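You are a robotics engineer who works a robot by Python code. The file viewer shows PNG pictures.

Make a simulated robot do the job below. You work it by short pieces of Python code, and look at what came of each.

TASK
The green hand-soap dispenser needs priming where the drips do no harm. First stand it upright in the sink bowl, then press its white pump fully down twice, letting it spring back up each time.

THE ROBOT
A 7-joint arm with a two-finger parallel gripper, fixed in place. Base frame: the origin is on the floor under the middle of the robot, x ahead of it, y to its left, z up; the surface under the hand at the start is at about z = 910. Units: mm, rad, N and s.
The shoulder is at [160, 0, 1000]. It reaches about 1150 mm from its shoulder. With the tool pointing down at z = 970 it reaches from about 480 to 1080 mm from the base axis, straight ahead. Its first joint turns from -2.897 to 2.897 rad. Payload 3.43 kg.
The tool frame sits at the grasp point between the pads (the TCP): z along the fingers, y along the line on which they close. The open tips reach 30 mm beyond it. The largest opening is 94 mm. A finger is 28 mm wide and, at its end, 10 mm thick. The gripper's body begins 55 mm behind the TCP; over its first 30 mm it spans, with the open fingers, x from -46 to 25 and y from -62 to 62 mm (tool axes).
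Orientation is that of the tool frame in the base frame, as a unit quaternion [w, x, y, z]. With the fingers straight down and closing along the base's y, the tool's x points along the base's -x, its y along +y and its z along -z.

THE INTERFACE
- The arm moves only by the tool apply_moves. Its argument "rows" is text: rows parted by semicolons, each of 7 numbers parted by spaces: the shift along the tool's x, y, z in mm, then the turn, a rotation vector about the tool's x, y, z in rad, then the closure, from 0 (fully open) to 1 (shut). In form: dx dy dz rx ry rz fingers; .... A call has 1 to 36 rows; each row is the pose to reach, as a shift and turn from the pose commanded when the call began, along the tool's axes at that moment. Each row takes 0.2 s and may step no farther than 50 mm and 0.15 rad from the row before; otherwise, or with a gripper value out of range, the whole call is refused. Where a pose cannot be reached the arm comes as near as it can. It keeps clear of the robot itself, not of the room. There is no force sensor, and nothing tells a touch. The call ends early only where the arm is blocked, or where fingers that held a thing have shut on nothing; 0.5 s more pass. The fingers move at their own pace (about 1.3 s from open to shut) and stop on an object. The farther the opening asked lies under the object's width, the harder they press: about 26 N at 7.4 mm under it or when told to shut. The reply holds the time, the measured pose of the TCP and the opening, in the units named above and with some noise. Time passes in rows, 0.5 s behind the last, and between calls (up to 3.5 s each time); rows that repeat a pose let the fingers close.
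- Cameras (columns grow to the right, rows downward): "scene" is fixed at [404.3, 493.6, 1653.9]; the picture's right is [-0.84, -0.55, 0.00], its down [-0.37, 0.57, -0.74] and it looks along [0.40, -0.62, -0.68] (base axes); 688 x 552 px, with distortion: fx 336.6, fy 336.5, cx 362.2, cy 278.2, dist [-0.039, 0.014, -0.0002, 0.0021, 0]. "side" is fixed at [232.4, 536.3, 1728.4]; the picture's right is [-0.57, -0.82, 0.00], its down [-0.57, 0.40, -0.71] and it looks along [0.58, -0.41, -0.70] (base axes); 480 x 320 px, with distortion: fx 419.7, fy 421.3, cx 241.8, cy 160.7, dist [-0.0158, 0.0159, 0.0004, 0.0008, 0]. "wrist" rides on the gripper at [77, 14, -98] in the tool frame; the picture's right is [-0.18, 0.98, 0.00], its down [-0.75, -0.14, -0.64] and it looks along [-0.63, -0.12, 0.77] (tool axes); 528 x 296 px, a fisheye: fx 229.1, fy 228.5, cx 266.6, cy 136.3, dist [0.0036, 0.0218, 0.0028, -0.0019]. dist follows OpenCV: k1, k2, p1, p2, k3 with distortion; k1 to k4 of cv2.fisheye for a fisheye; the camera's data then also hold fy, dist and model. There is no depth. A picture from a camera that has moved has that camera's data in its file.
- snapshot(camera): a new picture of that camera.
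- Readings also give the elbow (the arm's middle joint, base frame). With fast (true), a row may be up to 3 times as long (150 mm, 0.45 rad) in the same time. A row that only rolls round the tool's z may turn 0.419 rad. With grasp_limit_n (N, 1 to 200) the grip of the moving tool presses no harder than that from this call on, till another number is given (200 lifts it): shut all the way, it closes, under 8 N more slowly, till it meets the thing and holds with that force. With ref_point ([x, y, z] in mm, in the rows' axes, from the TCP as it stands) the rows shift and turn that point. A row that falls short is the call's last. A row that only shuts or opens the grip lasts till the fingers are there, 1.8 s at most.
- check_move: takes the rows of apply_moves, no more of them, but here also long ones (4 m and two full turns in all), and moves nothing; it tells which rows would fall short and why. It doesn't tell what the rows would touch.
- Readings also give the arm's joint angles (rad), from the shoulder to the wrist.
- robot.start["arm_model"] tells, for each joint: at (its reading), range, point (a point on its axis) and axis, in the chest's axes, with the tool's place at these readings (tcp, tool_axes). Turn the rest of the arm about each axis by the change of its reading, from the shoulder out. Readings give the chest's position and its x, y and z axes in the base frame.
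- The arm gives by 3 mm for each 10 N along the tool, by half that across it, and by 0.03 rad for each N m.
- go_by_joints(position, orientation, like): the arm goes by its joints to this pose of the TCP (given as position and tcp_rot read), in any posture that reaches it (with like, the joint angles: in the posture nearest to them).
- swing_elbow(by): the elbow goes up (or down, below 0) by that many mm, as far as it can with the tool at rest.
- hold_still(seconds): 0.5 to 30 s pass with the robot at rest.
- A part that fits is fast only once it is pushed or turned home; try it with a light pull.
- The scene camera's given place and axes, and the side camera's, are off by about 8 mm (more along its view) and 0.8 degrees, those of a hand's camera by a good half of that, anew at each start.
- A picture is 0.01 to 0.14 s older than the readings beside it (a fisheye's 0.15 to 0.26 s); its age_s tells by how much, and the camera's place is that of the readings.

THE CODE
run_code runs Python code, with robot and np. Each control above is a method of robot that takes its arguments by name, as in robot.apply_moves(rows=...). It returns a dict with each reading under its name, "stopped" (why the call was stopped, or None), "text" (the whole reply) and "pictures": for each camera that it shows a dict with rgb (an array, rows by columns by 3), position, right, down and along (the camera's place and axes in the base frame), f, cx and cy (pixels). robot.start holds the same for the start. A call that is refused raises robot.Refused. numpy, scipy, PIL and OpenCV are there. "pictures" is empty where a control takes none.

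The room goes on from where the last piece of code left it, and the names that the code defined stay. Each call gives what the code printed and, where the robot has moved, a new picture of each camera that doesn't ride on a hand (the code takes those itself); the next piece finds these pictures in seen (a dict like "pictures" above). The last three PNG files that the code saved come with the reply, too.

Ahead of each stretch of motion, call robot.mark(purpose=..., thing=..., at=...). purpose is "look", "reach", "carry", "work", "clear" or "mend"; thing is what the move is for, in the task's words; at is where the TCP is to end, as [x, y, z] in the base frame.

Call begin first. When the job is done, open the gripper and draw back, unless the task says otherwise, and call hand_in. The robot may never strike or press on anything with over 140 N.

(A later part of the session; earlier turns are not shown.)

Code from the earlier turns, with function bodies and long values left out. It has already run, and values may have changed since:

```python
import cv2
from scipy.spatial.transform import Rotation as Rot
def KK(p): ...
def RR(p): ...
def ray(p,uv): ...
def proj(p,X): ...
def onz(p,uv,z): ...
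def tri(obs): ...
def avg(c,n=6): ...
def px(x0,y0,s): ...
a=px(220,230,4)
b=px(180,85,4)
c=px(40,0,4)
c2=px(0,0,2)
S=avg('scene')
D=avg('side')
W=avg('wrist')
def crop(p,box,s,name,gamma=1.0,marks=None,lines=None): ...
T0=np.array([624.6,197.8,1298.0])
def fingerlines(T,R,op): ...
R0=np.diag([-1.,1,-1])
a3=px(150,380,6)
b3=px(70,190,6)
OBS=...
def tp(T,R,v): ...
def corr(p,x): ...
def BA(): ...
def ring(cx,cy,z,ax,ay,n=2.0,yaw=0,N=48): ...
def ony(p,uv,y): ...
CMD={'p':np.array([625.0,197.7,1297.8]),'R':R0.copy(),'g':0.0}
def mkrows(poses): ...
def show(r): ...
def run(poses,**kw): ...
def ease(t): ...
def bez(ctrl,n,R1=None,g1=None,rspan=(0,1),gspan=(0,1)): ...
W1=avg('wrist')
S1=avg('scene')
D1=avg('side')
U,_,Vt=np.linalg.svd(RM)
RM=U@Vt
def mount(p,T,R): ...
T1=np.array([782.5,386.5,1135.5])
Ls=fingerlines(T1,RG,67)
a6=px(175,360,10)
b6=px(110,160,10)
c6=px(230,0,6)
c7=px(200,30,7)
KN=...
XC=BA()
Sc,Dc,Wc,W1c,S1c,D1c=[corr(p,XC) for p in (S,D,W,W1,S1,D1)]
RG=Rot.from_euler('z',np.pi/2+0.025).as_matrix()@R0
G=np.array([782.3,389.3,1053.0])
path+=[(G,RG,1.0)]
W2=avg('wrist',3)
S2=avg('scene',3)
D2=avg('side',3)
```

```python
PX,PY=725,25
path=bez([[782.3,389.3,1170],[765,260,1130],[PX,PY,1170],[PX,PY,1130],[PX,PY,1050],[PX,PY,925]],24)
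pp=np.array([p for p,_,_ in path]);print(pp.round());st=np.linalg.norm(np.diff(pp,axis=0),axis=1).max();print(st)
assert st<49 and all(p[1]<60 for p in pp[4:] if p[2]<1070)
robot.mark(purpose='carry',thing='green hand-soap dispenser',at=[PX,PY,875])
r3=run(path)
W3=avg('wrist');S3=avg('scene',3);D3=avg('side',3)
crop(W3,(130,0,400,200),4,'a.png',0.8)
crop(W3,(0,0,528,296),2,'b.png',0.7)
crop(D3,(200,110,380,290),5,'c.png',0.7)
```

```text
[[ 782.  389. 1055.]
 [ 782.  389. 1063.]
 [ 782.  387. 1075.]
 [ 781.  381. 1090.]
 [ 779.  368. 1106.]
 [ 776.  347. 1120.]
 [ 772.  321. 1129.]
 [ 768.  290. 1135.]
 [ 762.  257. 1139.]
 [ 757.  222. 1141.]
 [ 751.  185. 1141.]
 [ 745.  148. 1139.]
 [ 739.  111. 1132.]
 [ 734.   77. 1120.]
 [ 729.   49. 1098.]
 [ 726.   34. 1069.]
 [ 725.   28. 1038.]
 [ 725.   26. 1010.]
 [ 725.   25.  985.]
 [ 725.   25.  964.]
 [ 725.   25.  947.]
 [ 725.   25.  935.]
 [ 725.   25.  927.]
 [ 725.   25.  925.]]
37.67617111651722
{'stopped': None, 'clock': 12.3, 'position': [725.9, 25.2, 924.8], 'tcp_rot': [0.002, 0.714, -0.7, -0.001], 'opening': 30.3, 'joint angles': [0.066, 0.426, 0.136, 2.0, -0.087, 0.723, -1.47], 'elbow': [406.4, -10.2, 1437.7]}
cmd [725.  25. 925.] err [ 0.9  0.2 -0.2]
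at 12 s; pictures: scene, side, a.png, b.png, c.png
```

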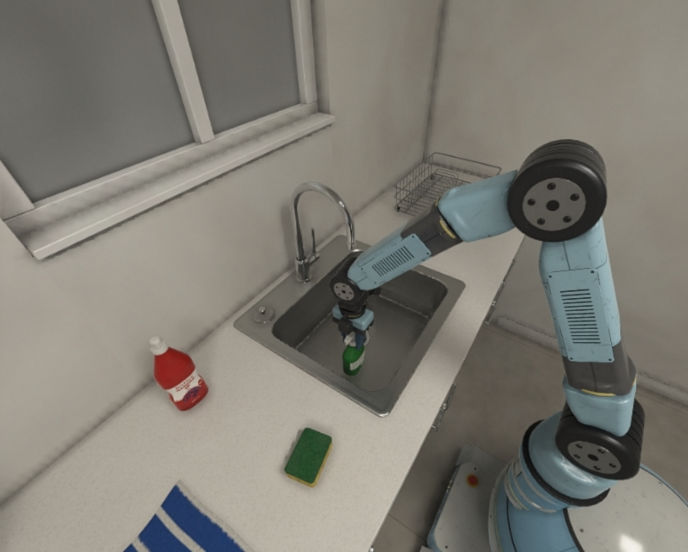

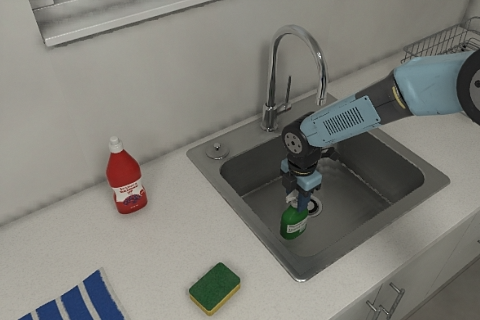

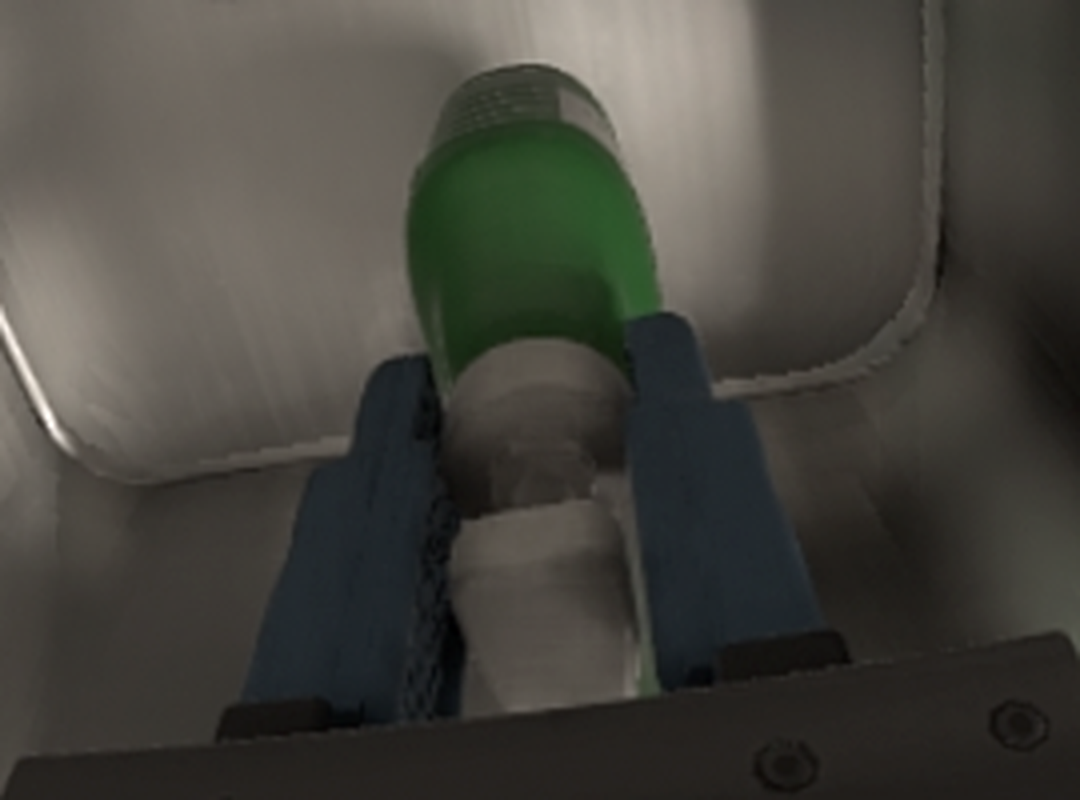

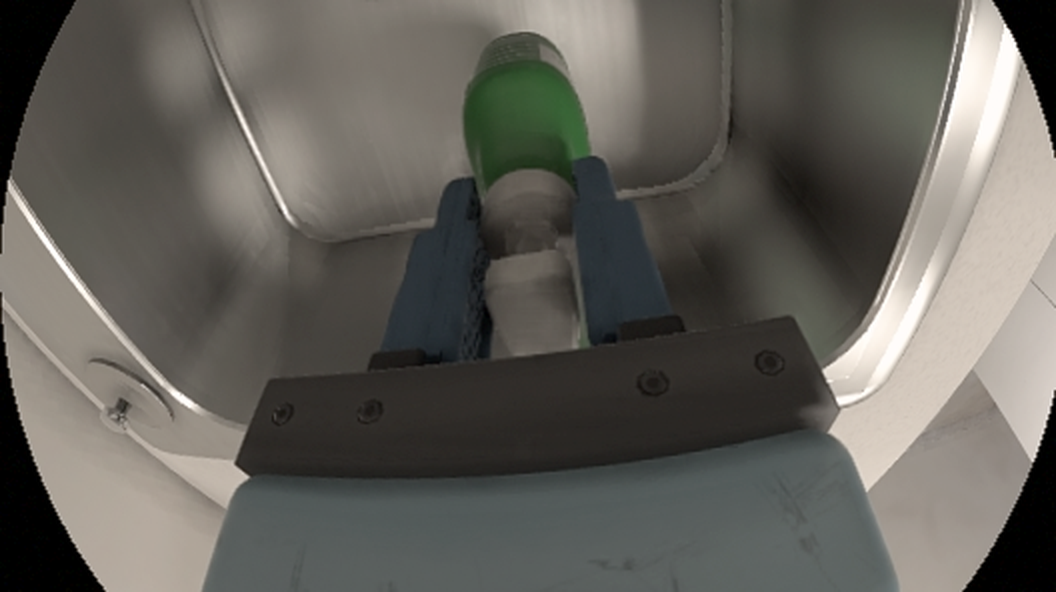

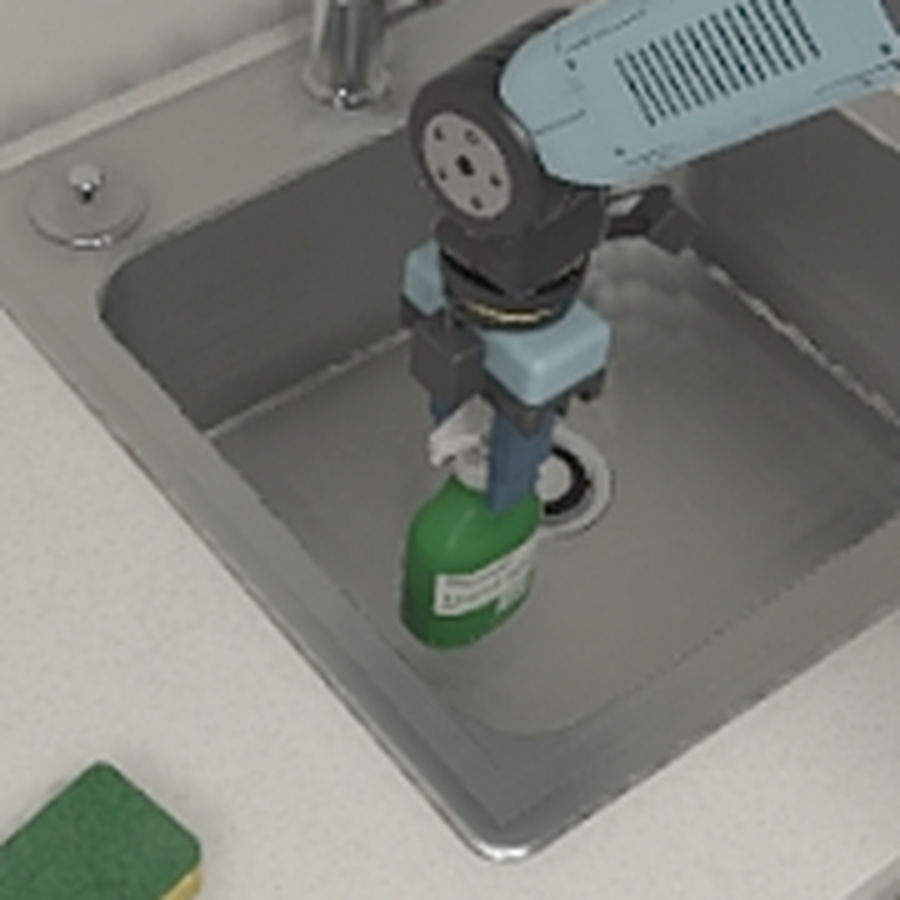

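```python
T3=np.array([725.6,24.8,924.7]);W3.update(mount(W3,T3,RG))
print(W3['rawpos']-W3['position'],Rot.from_matrix(RR(W3)@RM.T@RG.T).as_rotvec())
OBS['plug'].append((W3,c2(115,418)))
T2=np.array([782.7,388.8,1053.3]);W2.update(mount(W2,T2,RG));print(W2['rawpos']-W2['position'])
c8=px(130,0,4)
OBS['sp2'].append((W2,c8(1050,158)))
XC=BA()
Sc,Dc,Wc,W1c,W2c,W3c=[corr(p,XC) for p in (S,D,W,W1,W2,W3)]
for z in (715,725,735,745):
    print(z,'far x: W3',[onz(W3c,c2(*uv),z)[0].round(1) for uv in [(196,10),(232,100),(275,192)]],'D',[onz(Dc,b(*uv),z)[0].round(1) for uv in [(245,447),(375,383)]],'W',[onz(Wc,c(*uv),z)[0].round(1) for uv in [(660,447),(815,417)]],'S',[onz(Sc,a(*uv),z)[0].round(1) for uv in [(305,472),(380,395)]],
     'near x W3',onz(W3c,c8(933,100),z)[0].round(1),'left y',onz(W3c,c8(300,450),z)[1].round(1),onz(W3c,c8(760,384),z)[1].round(1),'right y',onz(Dc,b(700,355),z)[1].round(1),onz(Wc,c(345,302),z)[1].round(1))
```

```text
[ 2.27082574  2.3259023  -0.        ] [ 0.00016073  0.00468495 -0.00725488]
[ 0.77082574  0.6259023  -0.9       ]
cost 20.52683156050739 170 max 2.1385511270948427
[[ 1.4399 -2.0265  3.6646 -0.002   0.0131 -0.0002]
 [-1.3595 -6.219   2.2043 -0.0032 -0.0031 -0.0052]
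 [ 0.0949  0.7653 -1.6873 -0.0002  0.0106  0.0027]] 905.6495853244052 2.0526032808370624
drain [797.4 -99.3 725.6] [ 5.5  6.6 11.8]
plug [994.4  95.4 928.9] [1.6 1.3 1.3]
cornerFL [1041.2  168.7  906.3] [2.7 1.8 2.5]
cornerNR [ 543.4 -354.7  906.7] [2.2 3.5 2.5]
cornerNL [543.7 167.5 906.6] [1.4 1.7 2.5]
spout [ 781.3  426.7 1072.9] [0.6 0.7 1.2]
redtop [ 947.2  377.1 1131. ] [1.7 0.8 1.3]
sp1 [666.2 293.4 940.1] [1.4 0.8 3.1]
sp2 [647.8 381.9 937.5] [0.6 0.5 1.4]
sp3 [609.6 280.  935.2] [1.1 0.8 2.9]
sp4 [589.1 369.  935.9] [0.7 0.6 1.6]
tw1 [821.  516.  908.6] [1.1 1.  2. ]
tw2 [813.  554.3 908.7] [1.  1.  1.9]
tw3 [808.8 566.9 911.1] [1.  1.3 2.2]
backA [ 791.7  379.9 1072.7] [0.6 0.6 1.4]
backB [ 773.5  379.7 1073.1] [0.5 0.6 1.4]
715 far x: W3 [np.float64(952.3), np.float64(952.0), np.float64(951.1)] D [np.float64(950.3), np.float64(946.1)] W [np.float64(950.4), np.float64(948.1)] S [np.float64(948.0), np.float64(946.7)] near x W3 585.9 left y 133.3 134.2 right y -327.2 -327.6
725 far x: W3 [np.float64(944.6), np.float64(944.3), np.float64(943.4)] D [np.float64(943.3), np.float64(939.1)] W [np.float64(944.5), np.float64(942.3)] S [np.float64(942.2), np.float64(940.9)] near x W3 590.0 left y 127.2 128.1 right y -318.8 -319.7
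735 far x: W3 [np.float64(936.9), np.float64(936.6), np.float64(935.7)] D [np.float64(936.3), np.float64(932.1)] W [np.float64(938.6), np.float64(936.4)] S [np.float64(936.4), np.float64(935.1)] near x W3 594.1 left y 121.2 122.1 right y -310.3 -311.8
745 far x: W3 [np.float64(929.2), np.float64(928.9), np.float64(928.0)] D [np.float64(929.3), np.float64(925.2)] W [np.float64(932.7), np.float64(930.5)] S [np.float64(930.6), np.float64(929.3)] near x W3 598.2 left y 115.2 116.1 right y -301.8 -303.9
at 12 s; pictures: none, as the robot has not moved
```

```python
for z in (715,725,735,745):
    dc=onz(Dc,b(510,483),z); rr=np.linalg.norm(onz(Dc,b(450,483),z)-onz(Dc,b(571,483),z))/2
    q=proj(W3c,ring(dc[0],dc[1],z,rr,rr)); print(z,dc.round(1),rr,onz(Sc,a(546,431),z).round(1),onz(Wc,c(583,308),z).round(1),q[np.argmax(q[:,1])])
crop(W3,(140,0,240,40),10,'a.png',0.7)
print('rim in W3',[onz(W3c,c2(*uv),907).round(1) for uv in [(12,188),(100,310),(175,392),(225,422),(962,10),(935,160),(885,290),(840,355)]])
crop(W3,(0,0,264,250),4,'b.png',0.7)
crop(W3,(264,0,528,250),4,'c.png',0.7)
```

```text
715 [ 803.3 -106.3  715. ] 47.04495957341841 [ 801.9 -105.9  715. ] [ 801.4 -104.2  715. ] [183.98481478 -11.26869183]
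725 [ 797.7 -100.   725. ] 46.582048145047956 [797.7 -99.5 725. ] [797.7 -99.6 725. ] [186.82468047  -7.715901  ]
735 [792.1 -93.7 735. ] 46.11913671667744 [793.5 -93.2 735. ] [793.9 -94.9 735. ] [189.8605051   -3.90776272]
745 [786.6 -87.4 745. ] 45.65622528830698 [789.2 -86.8 745. ] [790.2 -90.3 745. ] [193.11127113   0.18180183]
rim in W3 [array([949. , -45.2, 907. ]), array([948.5,  30. , 907. ]), array([947. ,  96.9, 907. ]), array([928.3, 126.9, 907. ]), array([579.1, -38.5, 907. ]), array([575.5,  16.2, 907. ]), array([577.5,  80. , 907. ]), array([588. , 121.6, 907. ])]
at 12 s; pictures: a.png, b.png, c.png
```

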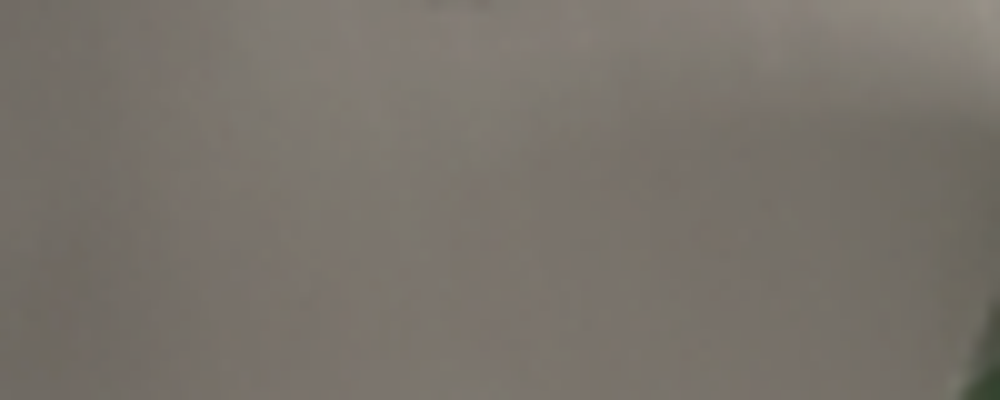

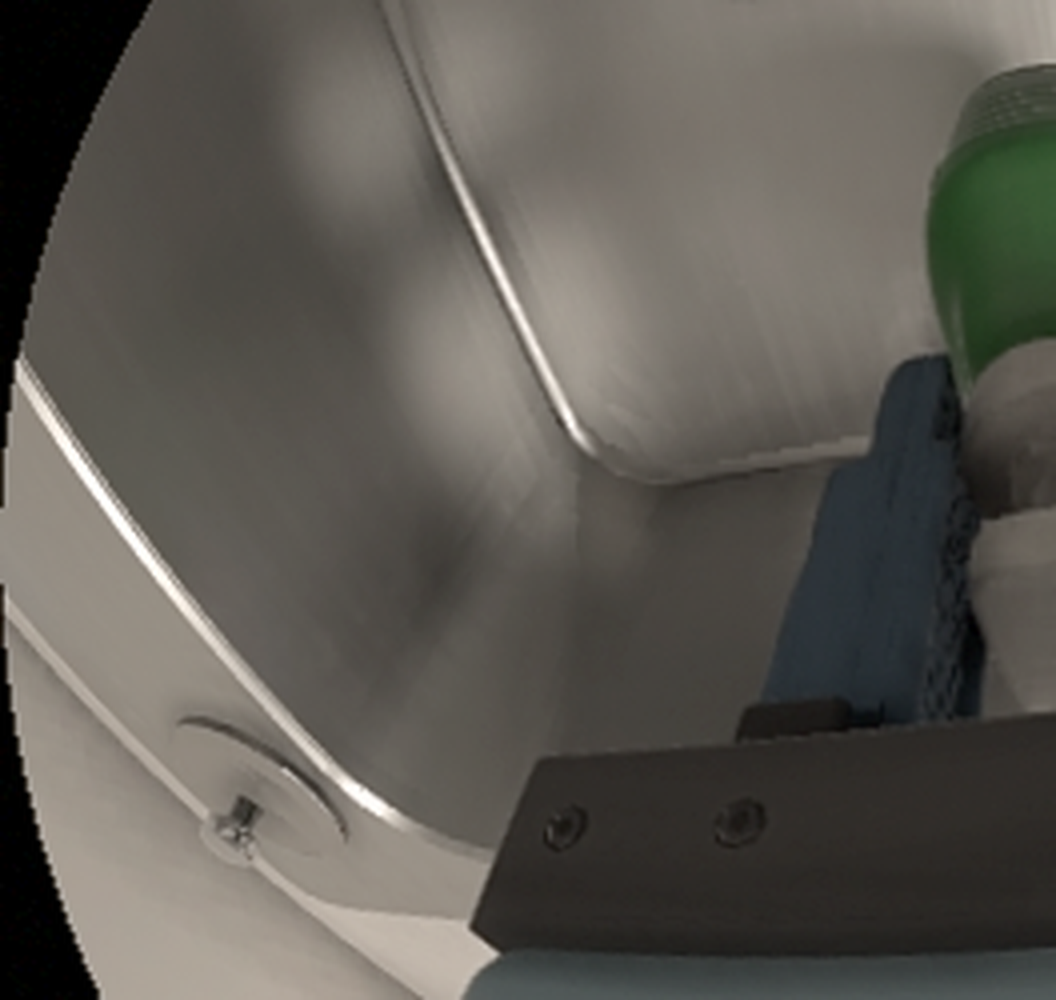

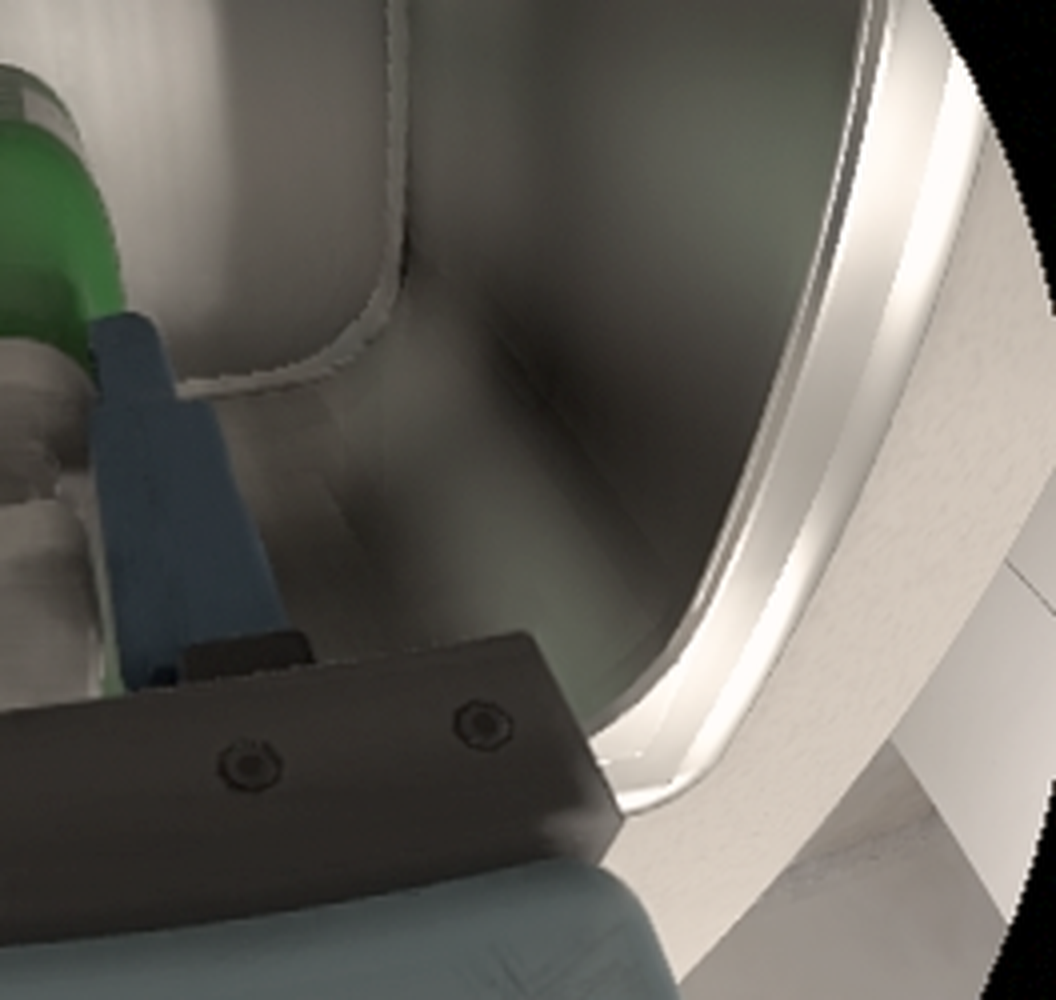

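```python
r4=run(bez([[PX,PY,882]],7))
W4=avg('wrist');S4=avg('scene',3);D4=avg('side',3)
print(W4['position'],W4['position']-W3['rawpos'])
crop(W4,(130,0,400,200),4,'a.png',0.7)
crop(W4,(0,0,528,296),2,'b.png',0.7)
crop(D4,(240,150,350,270),7,'c.png',0.7)
```

```text
{'stopped': None, 'clock': 14.1, 'position': [725.6, 25.4, 882.8], 'tcp_rot': [0.002, 0.714, -0.7, -0.001], 'opening': 30.3, 'joint angles': [0.059, 0.489, 0.129, 2.021, -0.103, 0.641, -1.456], 'elbow': [431.0, -13.0, 1422.0]}
cmd [725.  25. 882.] err [0.6 0.4 0.8]
[715.9 -52.1 981.3] [  0.1  -1.9 -41.4]
at 14 s; pictures: scene, side, a.png, b.png, c.png
```

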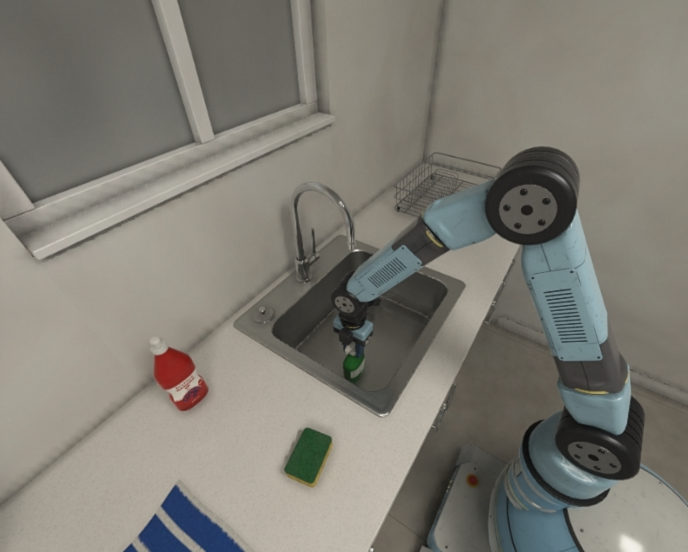

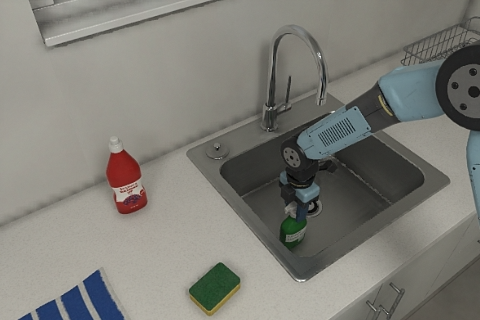

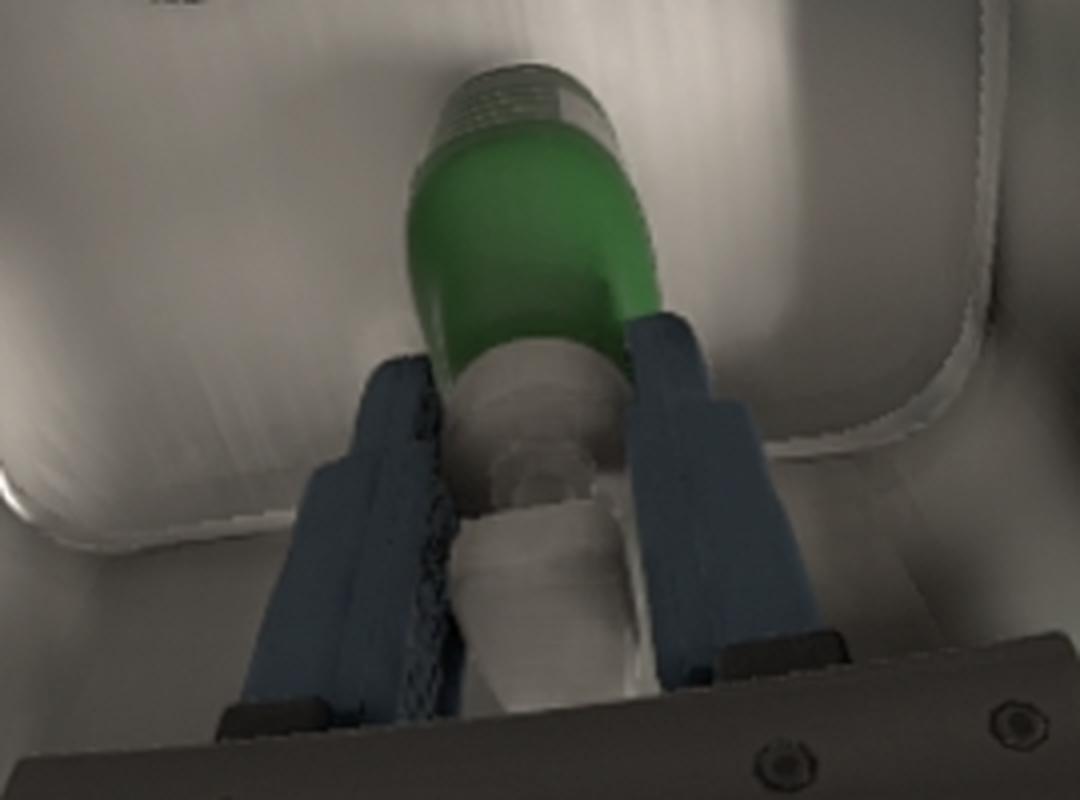

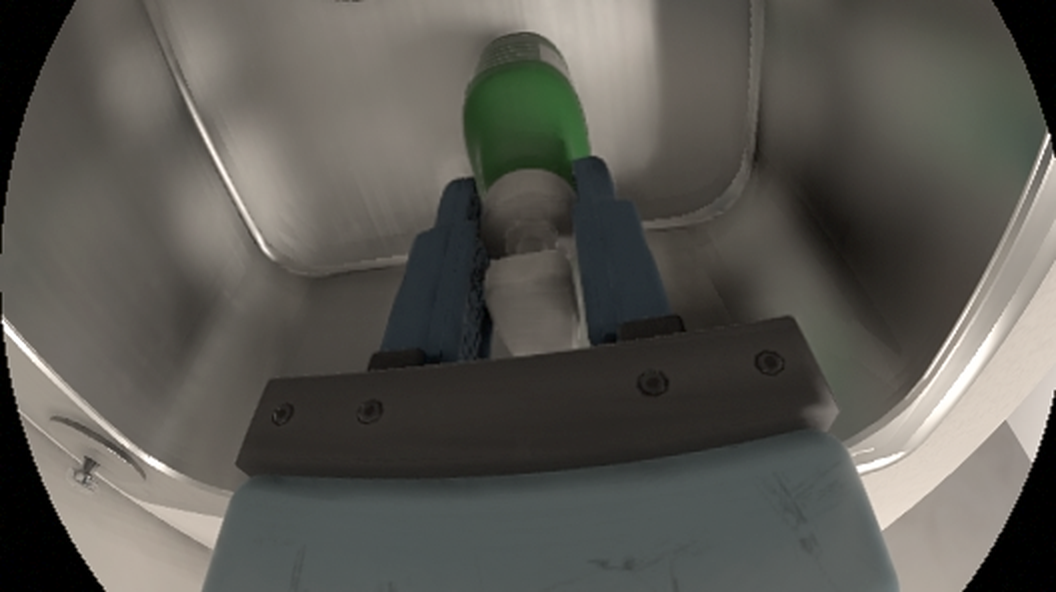

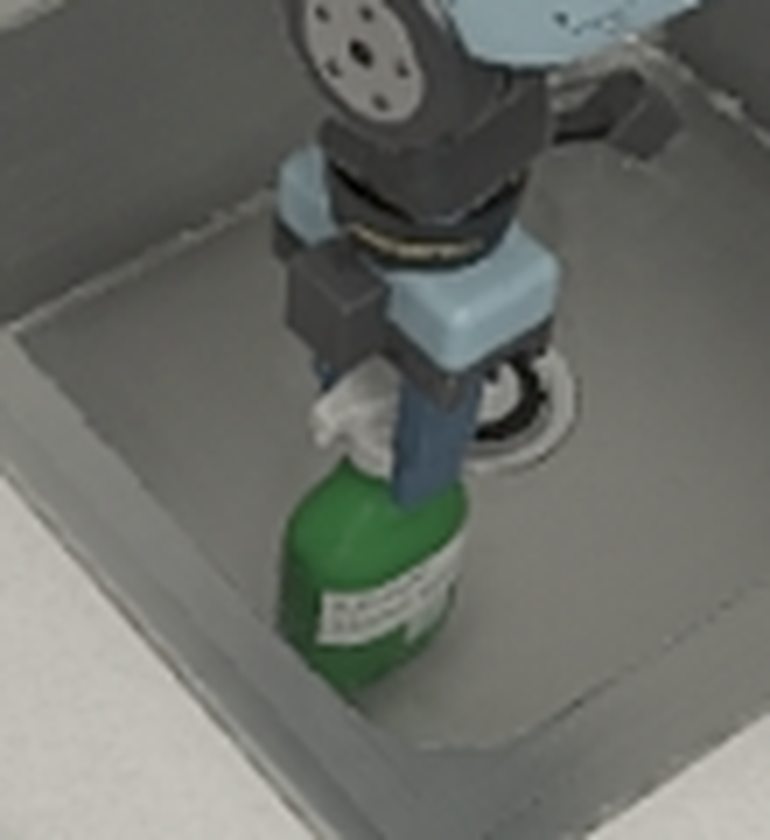

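```python
from scipy.ndimage import map_coordinates,gaussian_filter
def atpose(p,T,R):
    q=dict(p);q['cam']=2;q['position']=np.array(T,float)+R@np.array([77,14,-98.]);q['right'],q['down'],q['along']=(R@RM).T;return corr(q,XC)
def samp(p,X,sig=0):
    g=p['rgb'].astype(float).mean(2)
    if sig: g=gaussian_filter(g,sig)
    uv=proj(p,X);return map_coordinates(g,[uv[:,1],uv[:,0]],order=1,mode='nearest')
def ortho(p,z,xr,yr,st=.5):
    xs=np.arange(*xr,st);ys=np.arange(*yr,st);X,Y=np.meshgrid(xs,ys)
    return samp(p,np.c_[X.ravel(),Y.ravel(),np.full(X.size,z)]).reshape(X.shape),xs,ys
A=atpose(W3,[725.5,25,924.8],RG);B=atpose(W4,[725.5,25,881.8],RG)
def shift(p1,p2,st=.25):
    d1=np.gradient(gaussian_filter(p1,2));d2=np.gradient(gaussian_filter(p2,2));cc=np.correlate(d2-d2.mean(),d1-d1.mean(),'full');i=np.argmax(cc)
    return (i-(len(d1)-1)+.5*(cc[i-1]-cc[i+1])/(cc[i-1]-2*cc[i]+cc[i+1]))*st
for z in (715,725,735,745):
    o=[]
    for xr,yr,ax in [((910,975),(-20,70),0),((570,620),(-20,60),0),((830,880),(100,150),1),((640,655),(100,150),1)]:
        o.append(shift(ortho(A,z,xr,yr,.25)[0].mean(ax),ortho(B,z,xr,yr,.25)[0].mean(ax)))
    print(z,np.round(o,2))
for z in (900,904,908,912):
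    o=[]
    for xr,yr,ax in [((925,975),(20,60),0),((525,600),(30,80),0)]:
        o.append(shift(ortho(A,z,xr,yr,.25)[0].mean(ax),ortho(B,z,xr,yr,.25)[0].mean(ax)))
    print(z,np.round(o,2))
def pshift(p,q,box):
    g=lambda p:cv2.GaussianBlur(p['rgb'][box[1]:box[3],box[0]:box[2]].astype(np.float32).mean(2),(3,3),0)
    w=np.eye(2,3,dtype=np.float32);cc,w=cv2.findTransformECC(g(p),g(q),w,cv2.MOTION_TRANSLATION);return round(cc,3),w[:,2].round(2)
print(pshift(W3,W4,(250,19,282,42)),pshift(W2,W3,(250,19,282,42)),pshift(W3,W4,(248,78,282,94)))
```

```text
715 [ 4.18 -1.96  2.15  2.43]
725 [ 2.78 -1.27  1.09  1.39]
735 [ 1.37 -0.57  0.17  0.47]
745 [-0.03  0.13 -0.87 -0.41]
900 [ 8.6  -4.41]
904 [ 7.1  -1.95]
908 [2.09 0.52]
912 [-3.05  3.1 ]
(0.998, array([-0.01,  0.11], dtype=float32)) (0.829, array([0.97, 0.62], dtype=float32)) (0.995, array([-0.28, -0.03], dtype=float32))
at 14 s; pictures: none, as the robot has not moved
```

```python
r5=run(bez([[PX,PY,879]],2))
W5=avg('wrist');D5=avg('side',3)
print(W5['position'],W5['position']-W4['position'])
print('bottle',pshift(W4,W5,(250,19,282,42)),pshift(W4,W5,(248,78,282,94)))
print('plug',pshift(W4,W5,(28,200,80,250)),'per mm',proj(atpose(W4,[725.5,25,880.8],RG),[994,95,912])-proj(B,[994,95,912]))
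crop(W5,(130,0,400,200),4,'a.png',0.7)
```

```text
{'stopped': None, 'clock': 14.6, 'position': [725.5, 24.9, 882.8], 'tcp_rot': [0.0, 0.714, -0.7, -0.002], 'opening': 30.3, 'joint angles': [0.065, 0.489, 0.131, 2.023, -0.101, 0.639, -1.459], 'elbow': [429.2, -11.0, 1422.1]}
cmd [725.  25. 879.] err [ 0.5 -0.1  3.8]
[714.2 -53.4 981.4] [-1.7 -1.3  0.1]
bottle (1.0, array([-0.01,  0.01], dtype=float32)) (1.0, array([-0.01,  0.01], dtype=float32))
plug (0.994, array([-0.03,  0.14], dtype=float32)) per mm [[-0.37743926  0.70716034]]
at 15 s; pictures: scene, side, a.png
```

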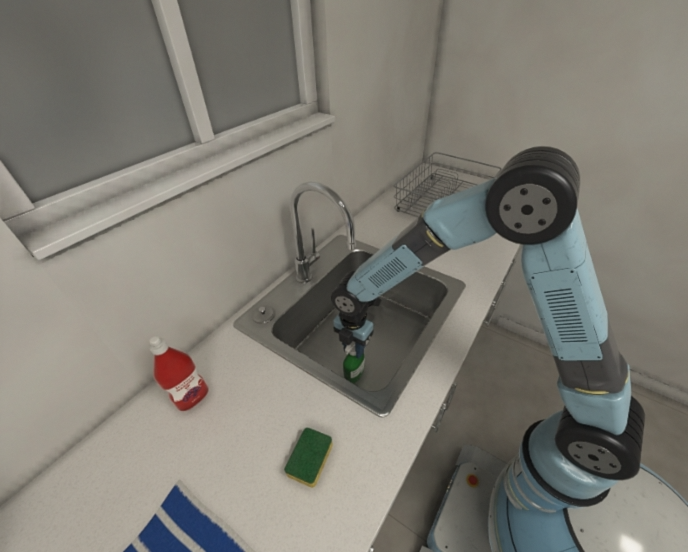

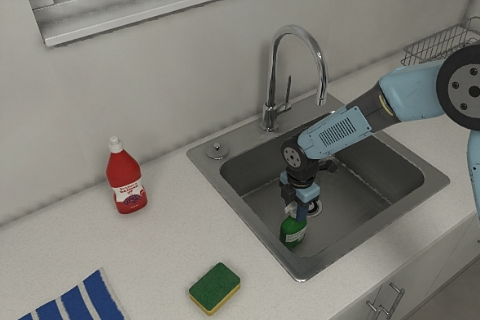

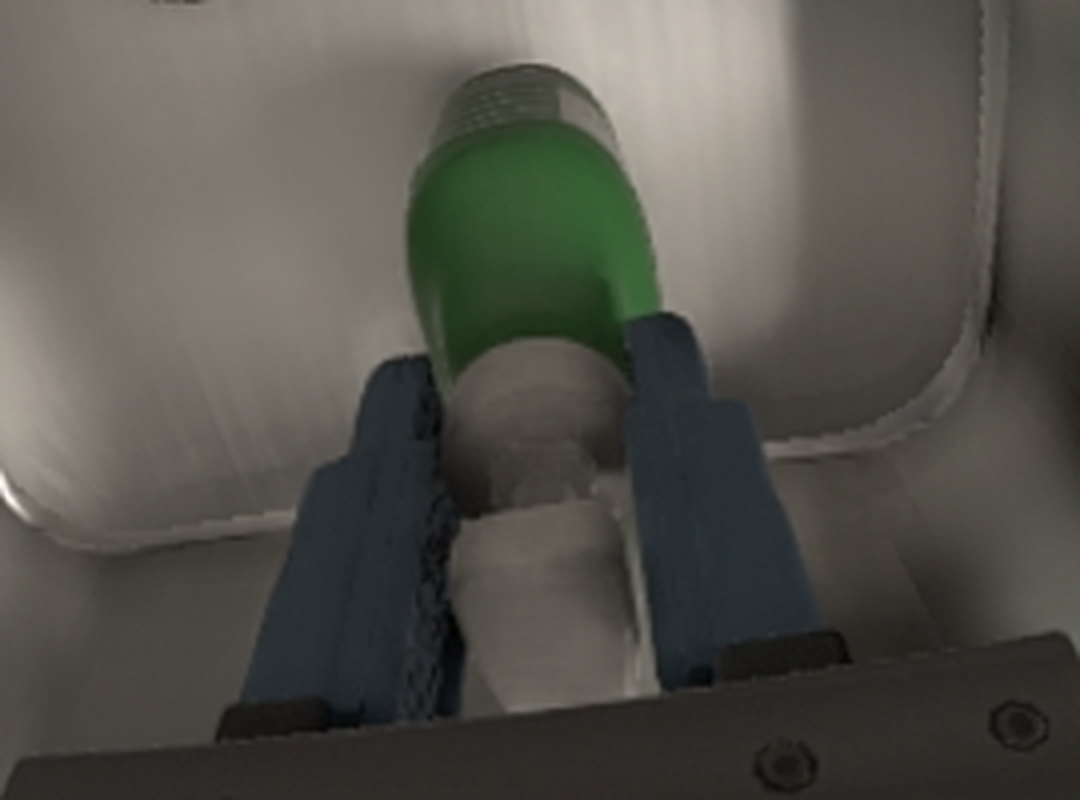

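```python
robot.mark(purpose='clear',thing='green hand-soap dispenser',at=[PX,PY,946])
p=np.array([PX,PY,882.])
path=[(p,RG,0.68),(p,RG,0.45)]+[(np.array([PX,PY,882+64*ease(k/5)]),RG,0.45) for k in range(1,6)]
r6=run(path)
W6=avg('wrist',4);D6=avg('side',4);S6=avg('scene',4)
assert r6['stopped'] is None and r6['position'][2]>943
robot.mark(purpose='reach',thing='white pump',at=[PX,PY,946])
r7=run([(CMD['p'],RG,1.0)])
W7=avg('wrist',4);D7=avg('side',4);S7=avg('scene',4)
cx,cy=725.5,25
Ls=[ring(cx,cy,z-170.3,ax,ay,n) for z,ax,ay,n in [(1026,15.5,15.5,2),(1040,15.5,15.5,2),(1073,3,3,2)]]
crop(atpose(W6,[725.5,25,946.3],RG),(180,10,350,170),5,'a.png',0.7,lines=Ls)
crop(W7,(180,10,350,170),5,'b.png',0.7)
crop(D7,(255,160,335,260),8,'c.png',0.7)
```

```text
{'stopped': None, 'clock': 16.8, 'position': [726.0, 24.3, 946.3], 'tcp_rot': [0.001, 0.714, -0.7, -0.003], 'opening': 51.3, 'joint angles': [0.082, 0.398, 0.152, 1.986, -0.082, 0.768, -1.475], 'elbow': [388.6, -9.5, 1443.2]}
cmd [725.  25. 946.] err [ 1.  -0.7  0.3]
{'stopped': None, 'clock': 18.0, 'position': [727.0, 24.5, 947.4], 'tcp_rot': [0.001, 0.714, -0.7, -0.003], 'opening': 0.0, 'joint angles': [0.082, 0.398, 0.152, 1.984, -0.082, 0.771, -1.475], 'elbow': [388.6, -9.5, 1443.2]}
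cmd [725.  25. 946.] err [ 2.  -0.5  1.4]
at 18 s; pictures: scene, side, a.png, b.png, c.png
```

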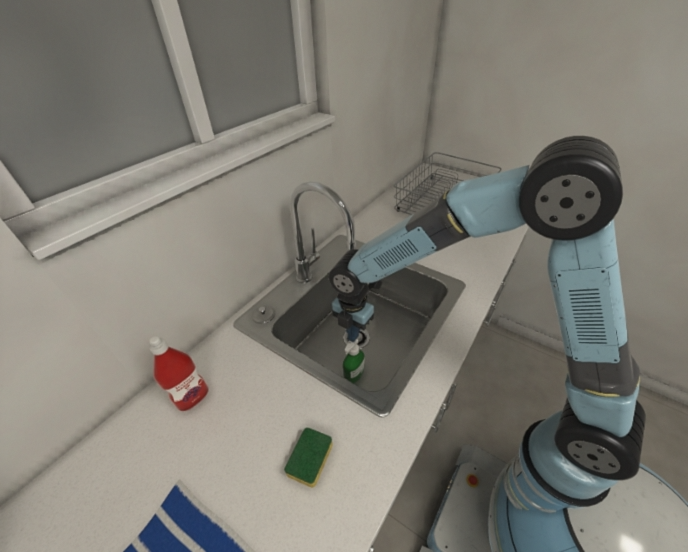

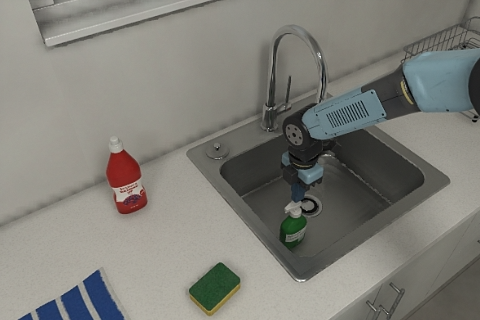

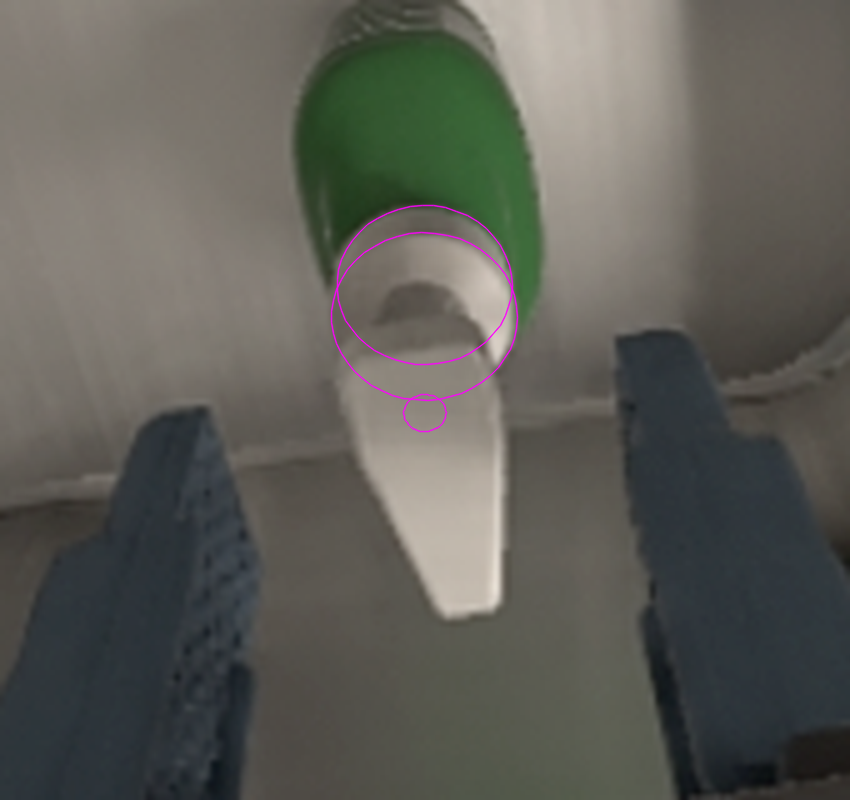

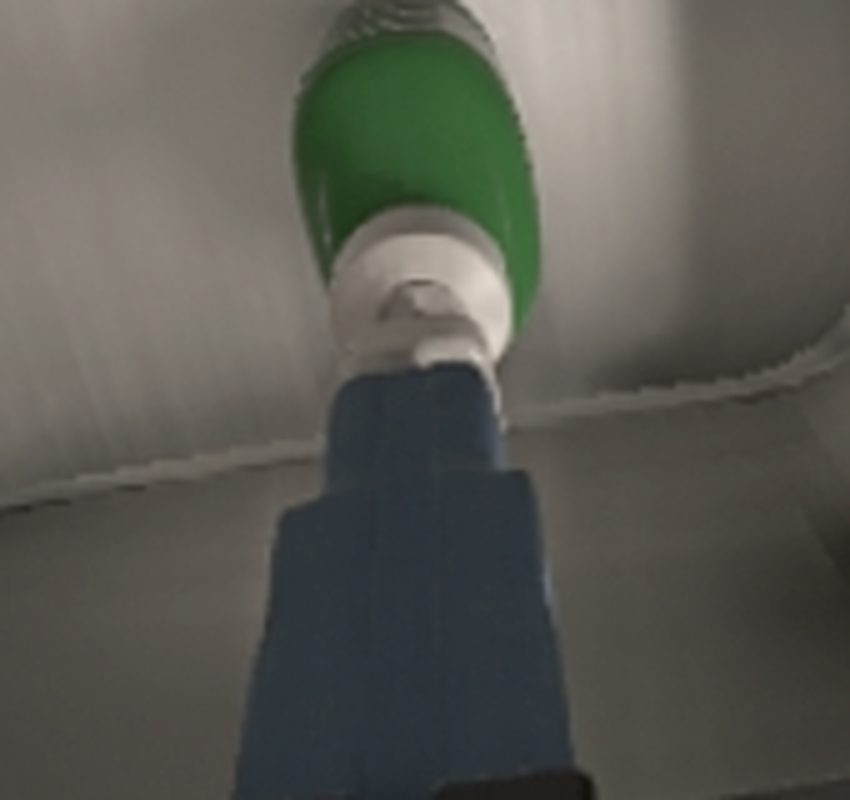

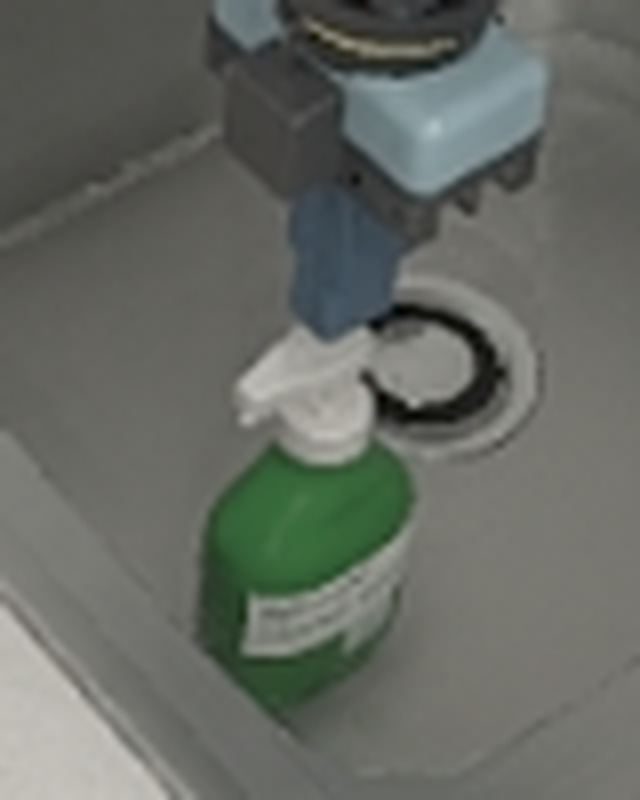

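```python
robot.mark(purpose='work',thing='white pump',at=[PX,PY,906])
r8=run(bez([[PX,PY,906]],8))
W8=avg('wrist',4);D8=avg('side',4);S8=avg('scene',4)
crop(W8,(180,10,350,170),5,'a.png',0.7)
crop(D8,(255,160,335,260),8,'b.png',0.7)
crop(S8,(320,305,390,390),9,'c.png',0.7)
```

```text
{'stopped': None, 'clock': 19.9, 'position': [726.6, 23.5, 921.6], 'tcp_rot': [-0.001, 0.714, -0.7, 0.0], 'opening': 0.0, 'joint angles': [0.08, 0.435, 0.148, 2.002, -0.093, 0.71, -1.468], 'elbow': [407.5, -14.1, 1433.7]}
cmd [725.  25. 906.] err [ 1.6 -1.5 15.6]
at 21 s; pictures: scene, side, a.png, b.png, c.png
```

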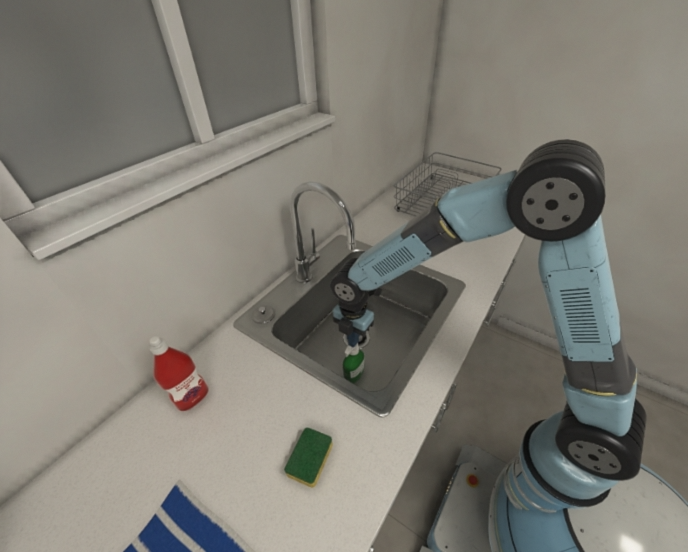

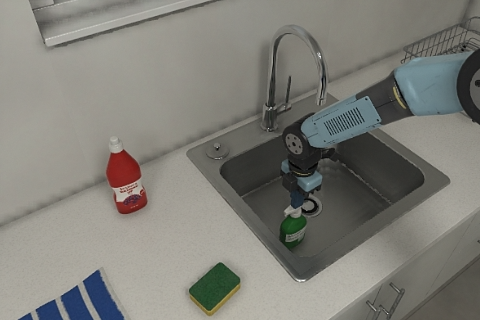

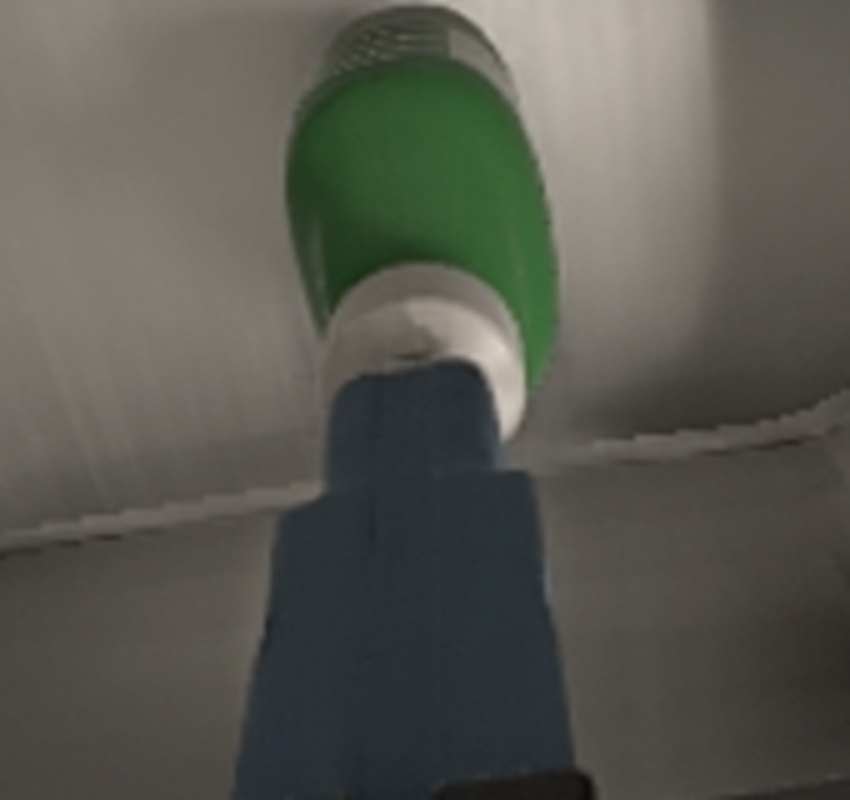

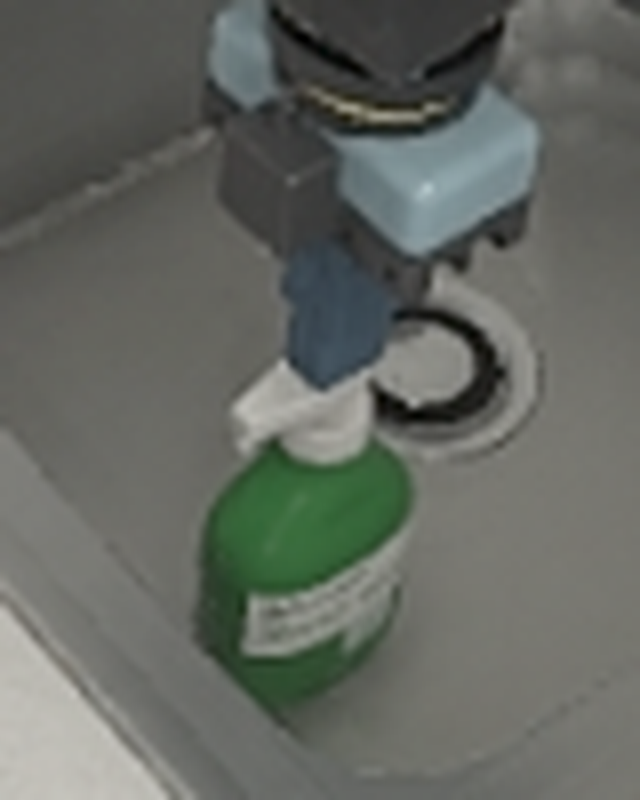

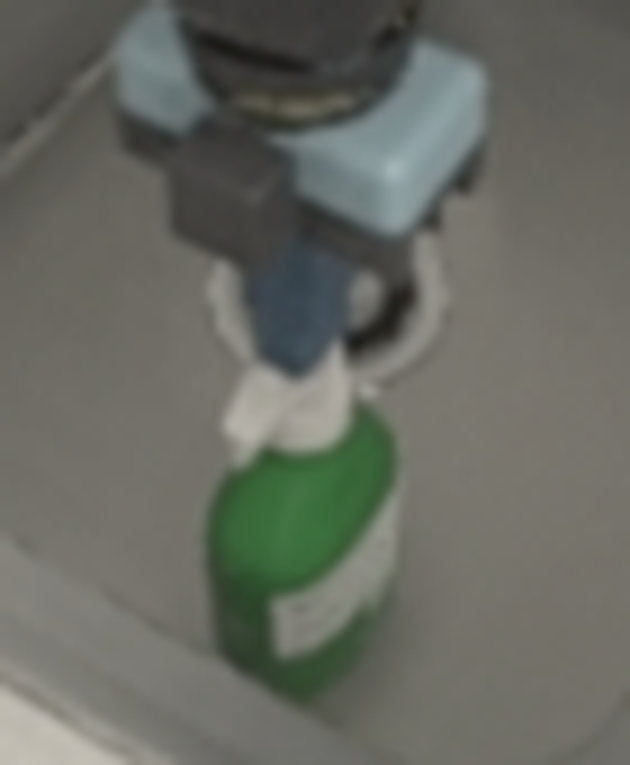

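```python
r9=run(bez([[PX,PY,902]],2))
W9=avg('wrist',4);D9=avg('side',4)
print('plug',pshift(W8,W9,(40,175,92,222)),'per mm',proj(atpose(W4,[725.5,25,920.6],RG),[994,95,912])-proj(atpose(W4,[725.5,25,921.6],RG),[994,95,912]))
print('collar',pshift(W8,W9,(243,55,290,78)),'per mm',proj(atpose(W4,[725.5,25,920.6],RG),[725,10,856])-proj(atpose(W4,[725.5,25,921.6],RG),[725,10,856]))
crop(W9,(180,10,350,170),5,'a.png',0.7)
crop(D9,(255,160,335,260),8,'b.png',0.7)
```

```text
{'stopped': None, 'clock': 21.1, 'position': [726.2, 23.1, 921.5], 'tcp_rot': [-0.001, 0.714, -0.7, 0.0], 'opening': 0.0, 'joint angles': [0.08, 0.435, 0.15, 2.004, -0.094, 0.709, -1.466], 'elbow': [407.5, -14.1, 1433.7]}
cmd [725.  25. 902.] err [ 1.2 -1.9 19.5]
plug (0.969, array([-0.34, -0.37], dtype=float32)) per mm [[-0.36861335  0.62774531]]
collar (0.999, array([-0.1 , -0.04], dtype=float32)) per mm [[-0.01082493  0.46791243]]
at 21 s; pictures: scene, side, a.png, b.png
```

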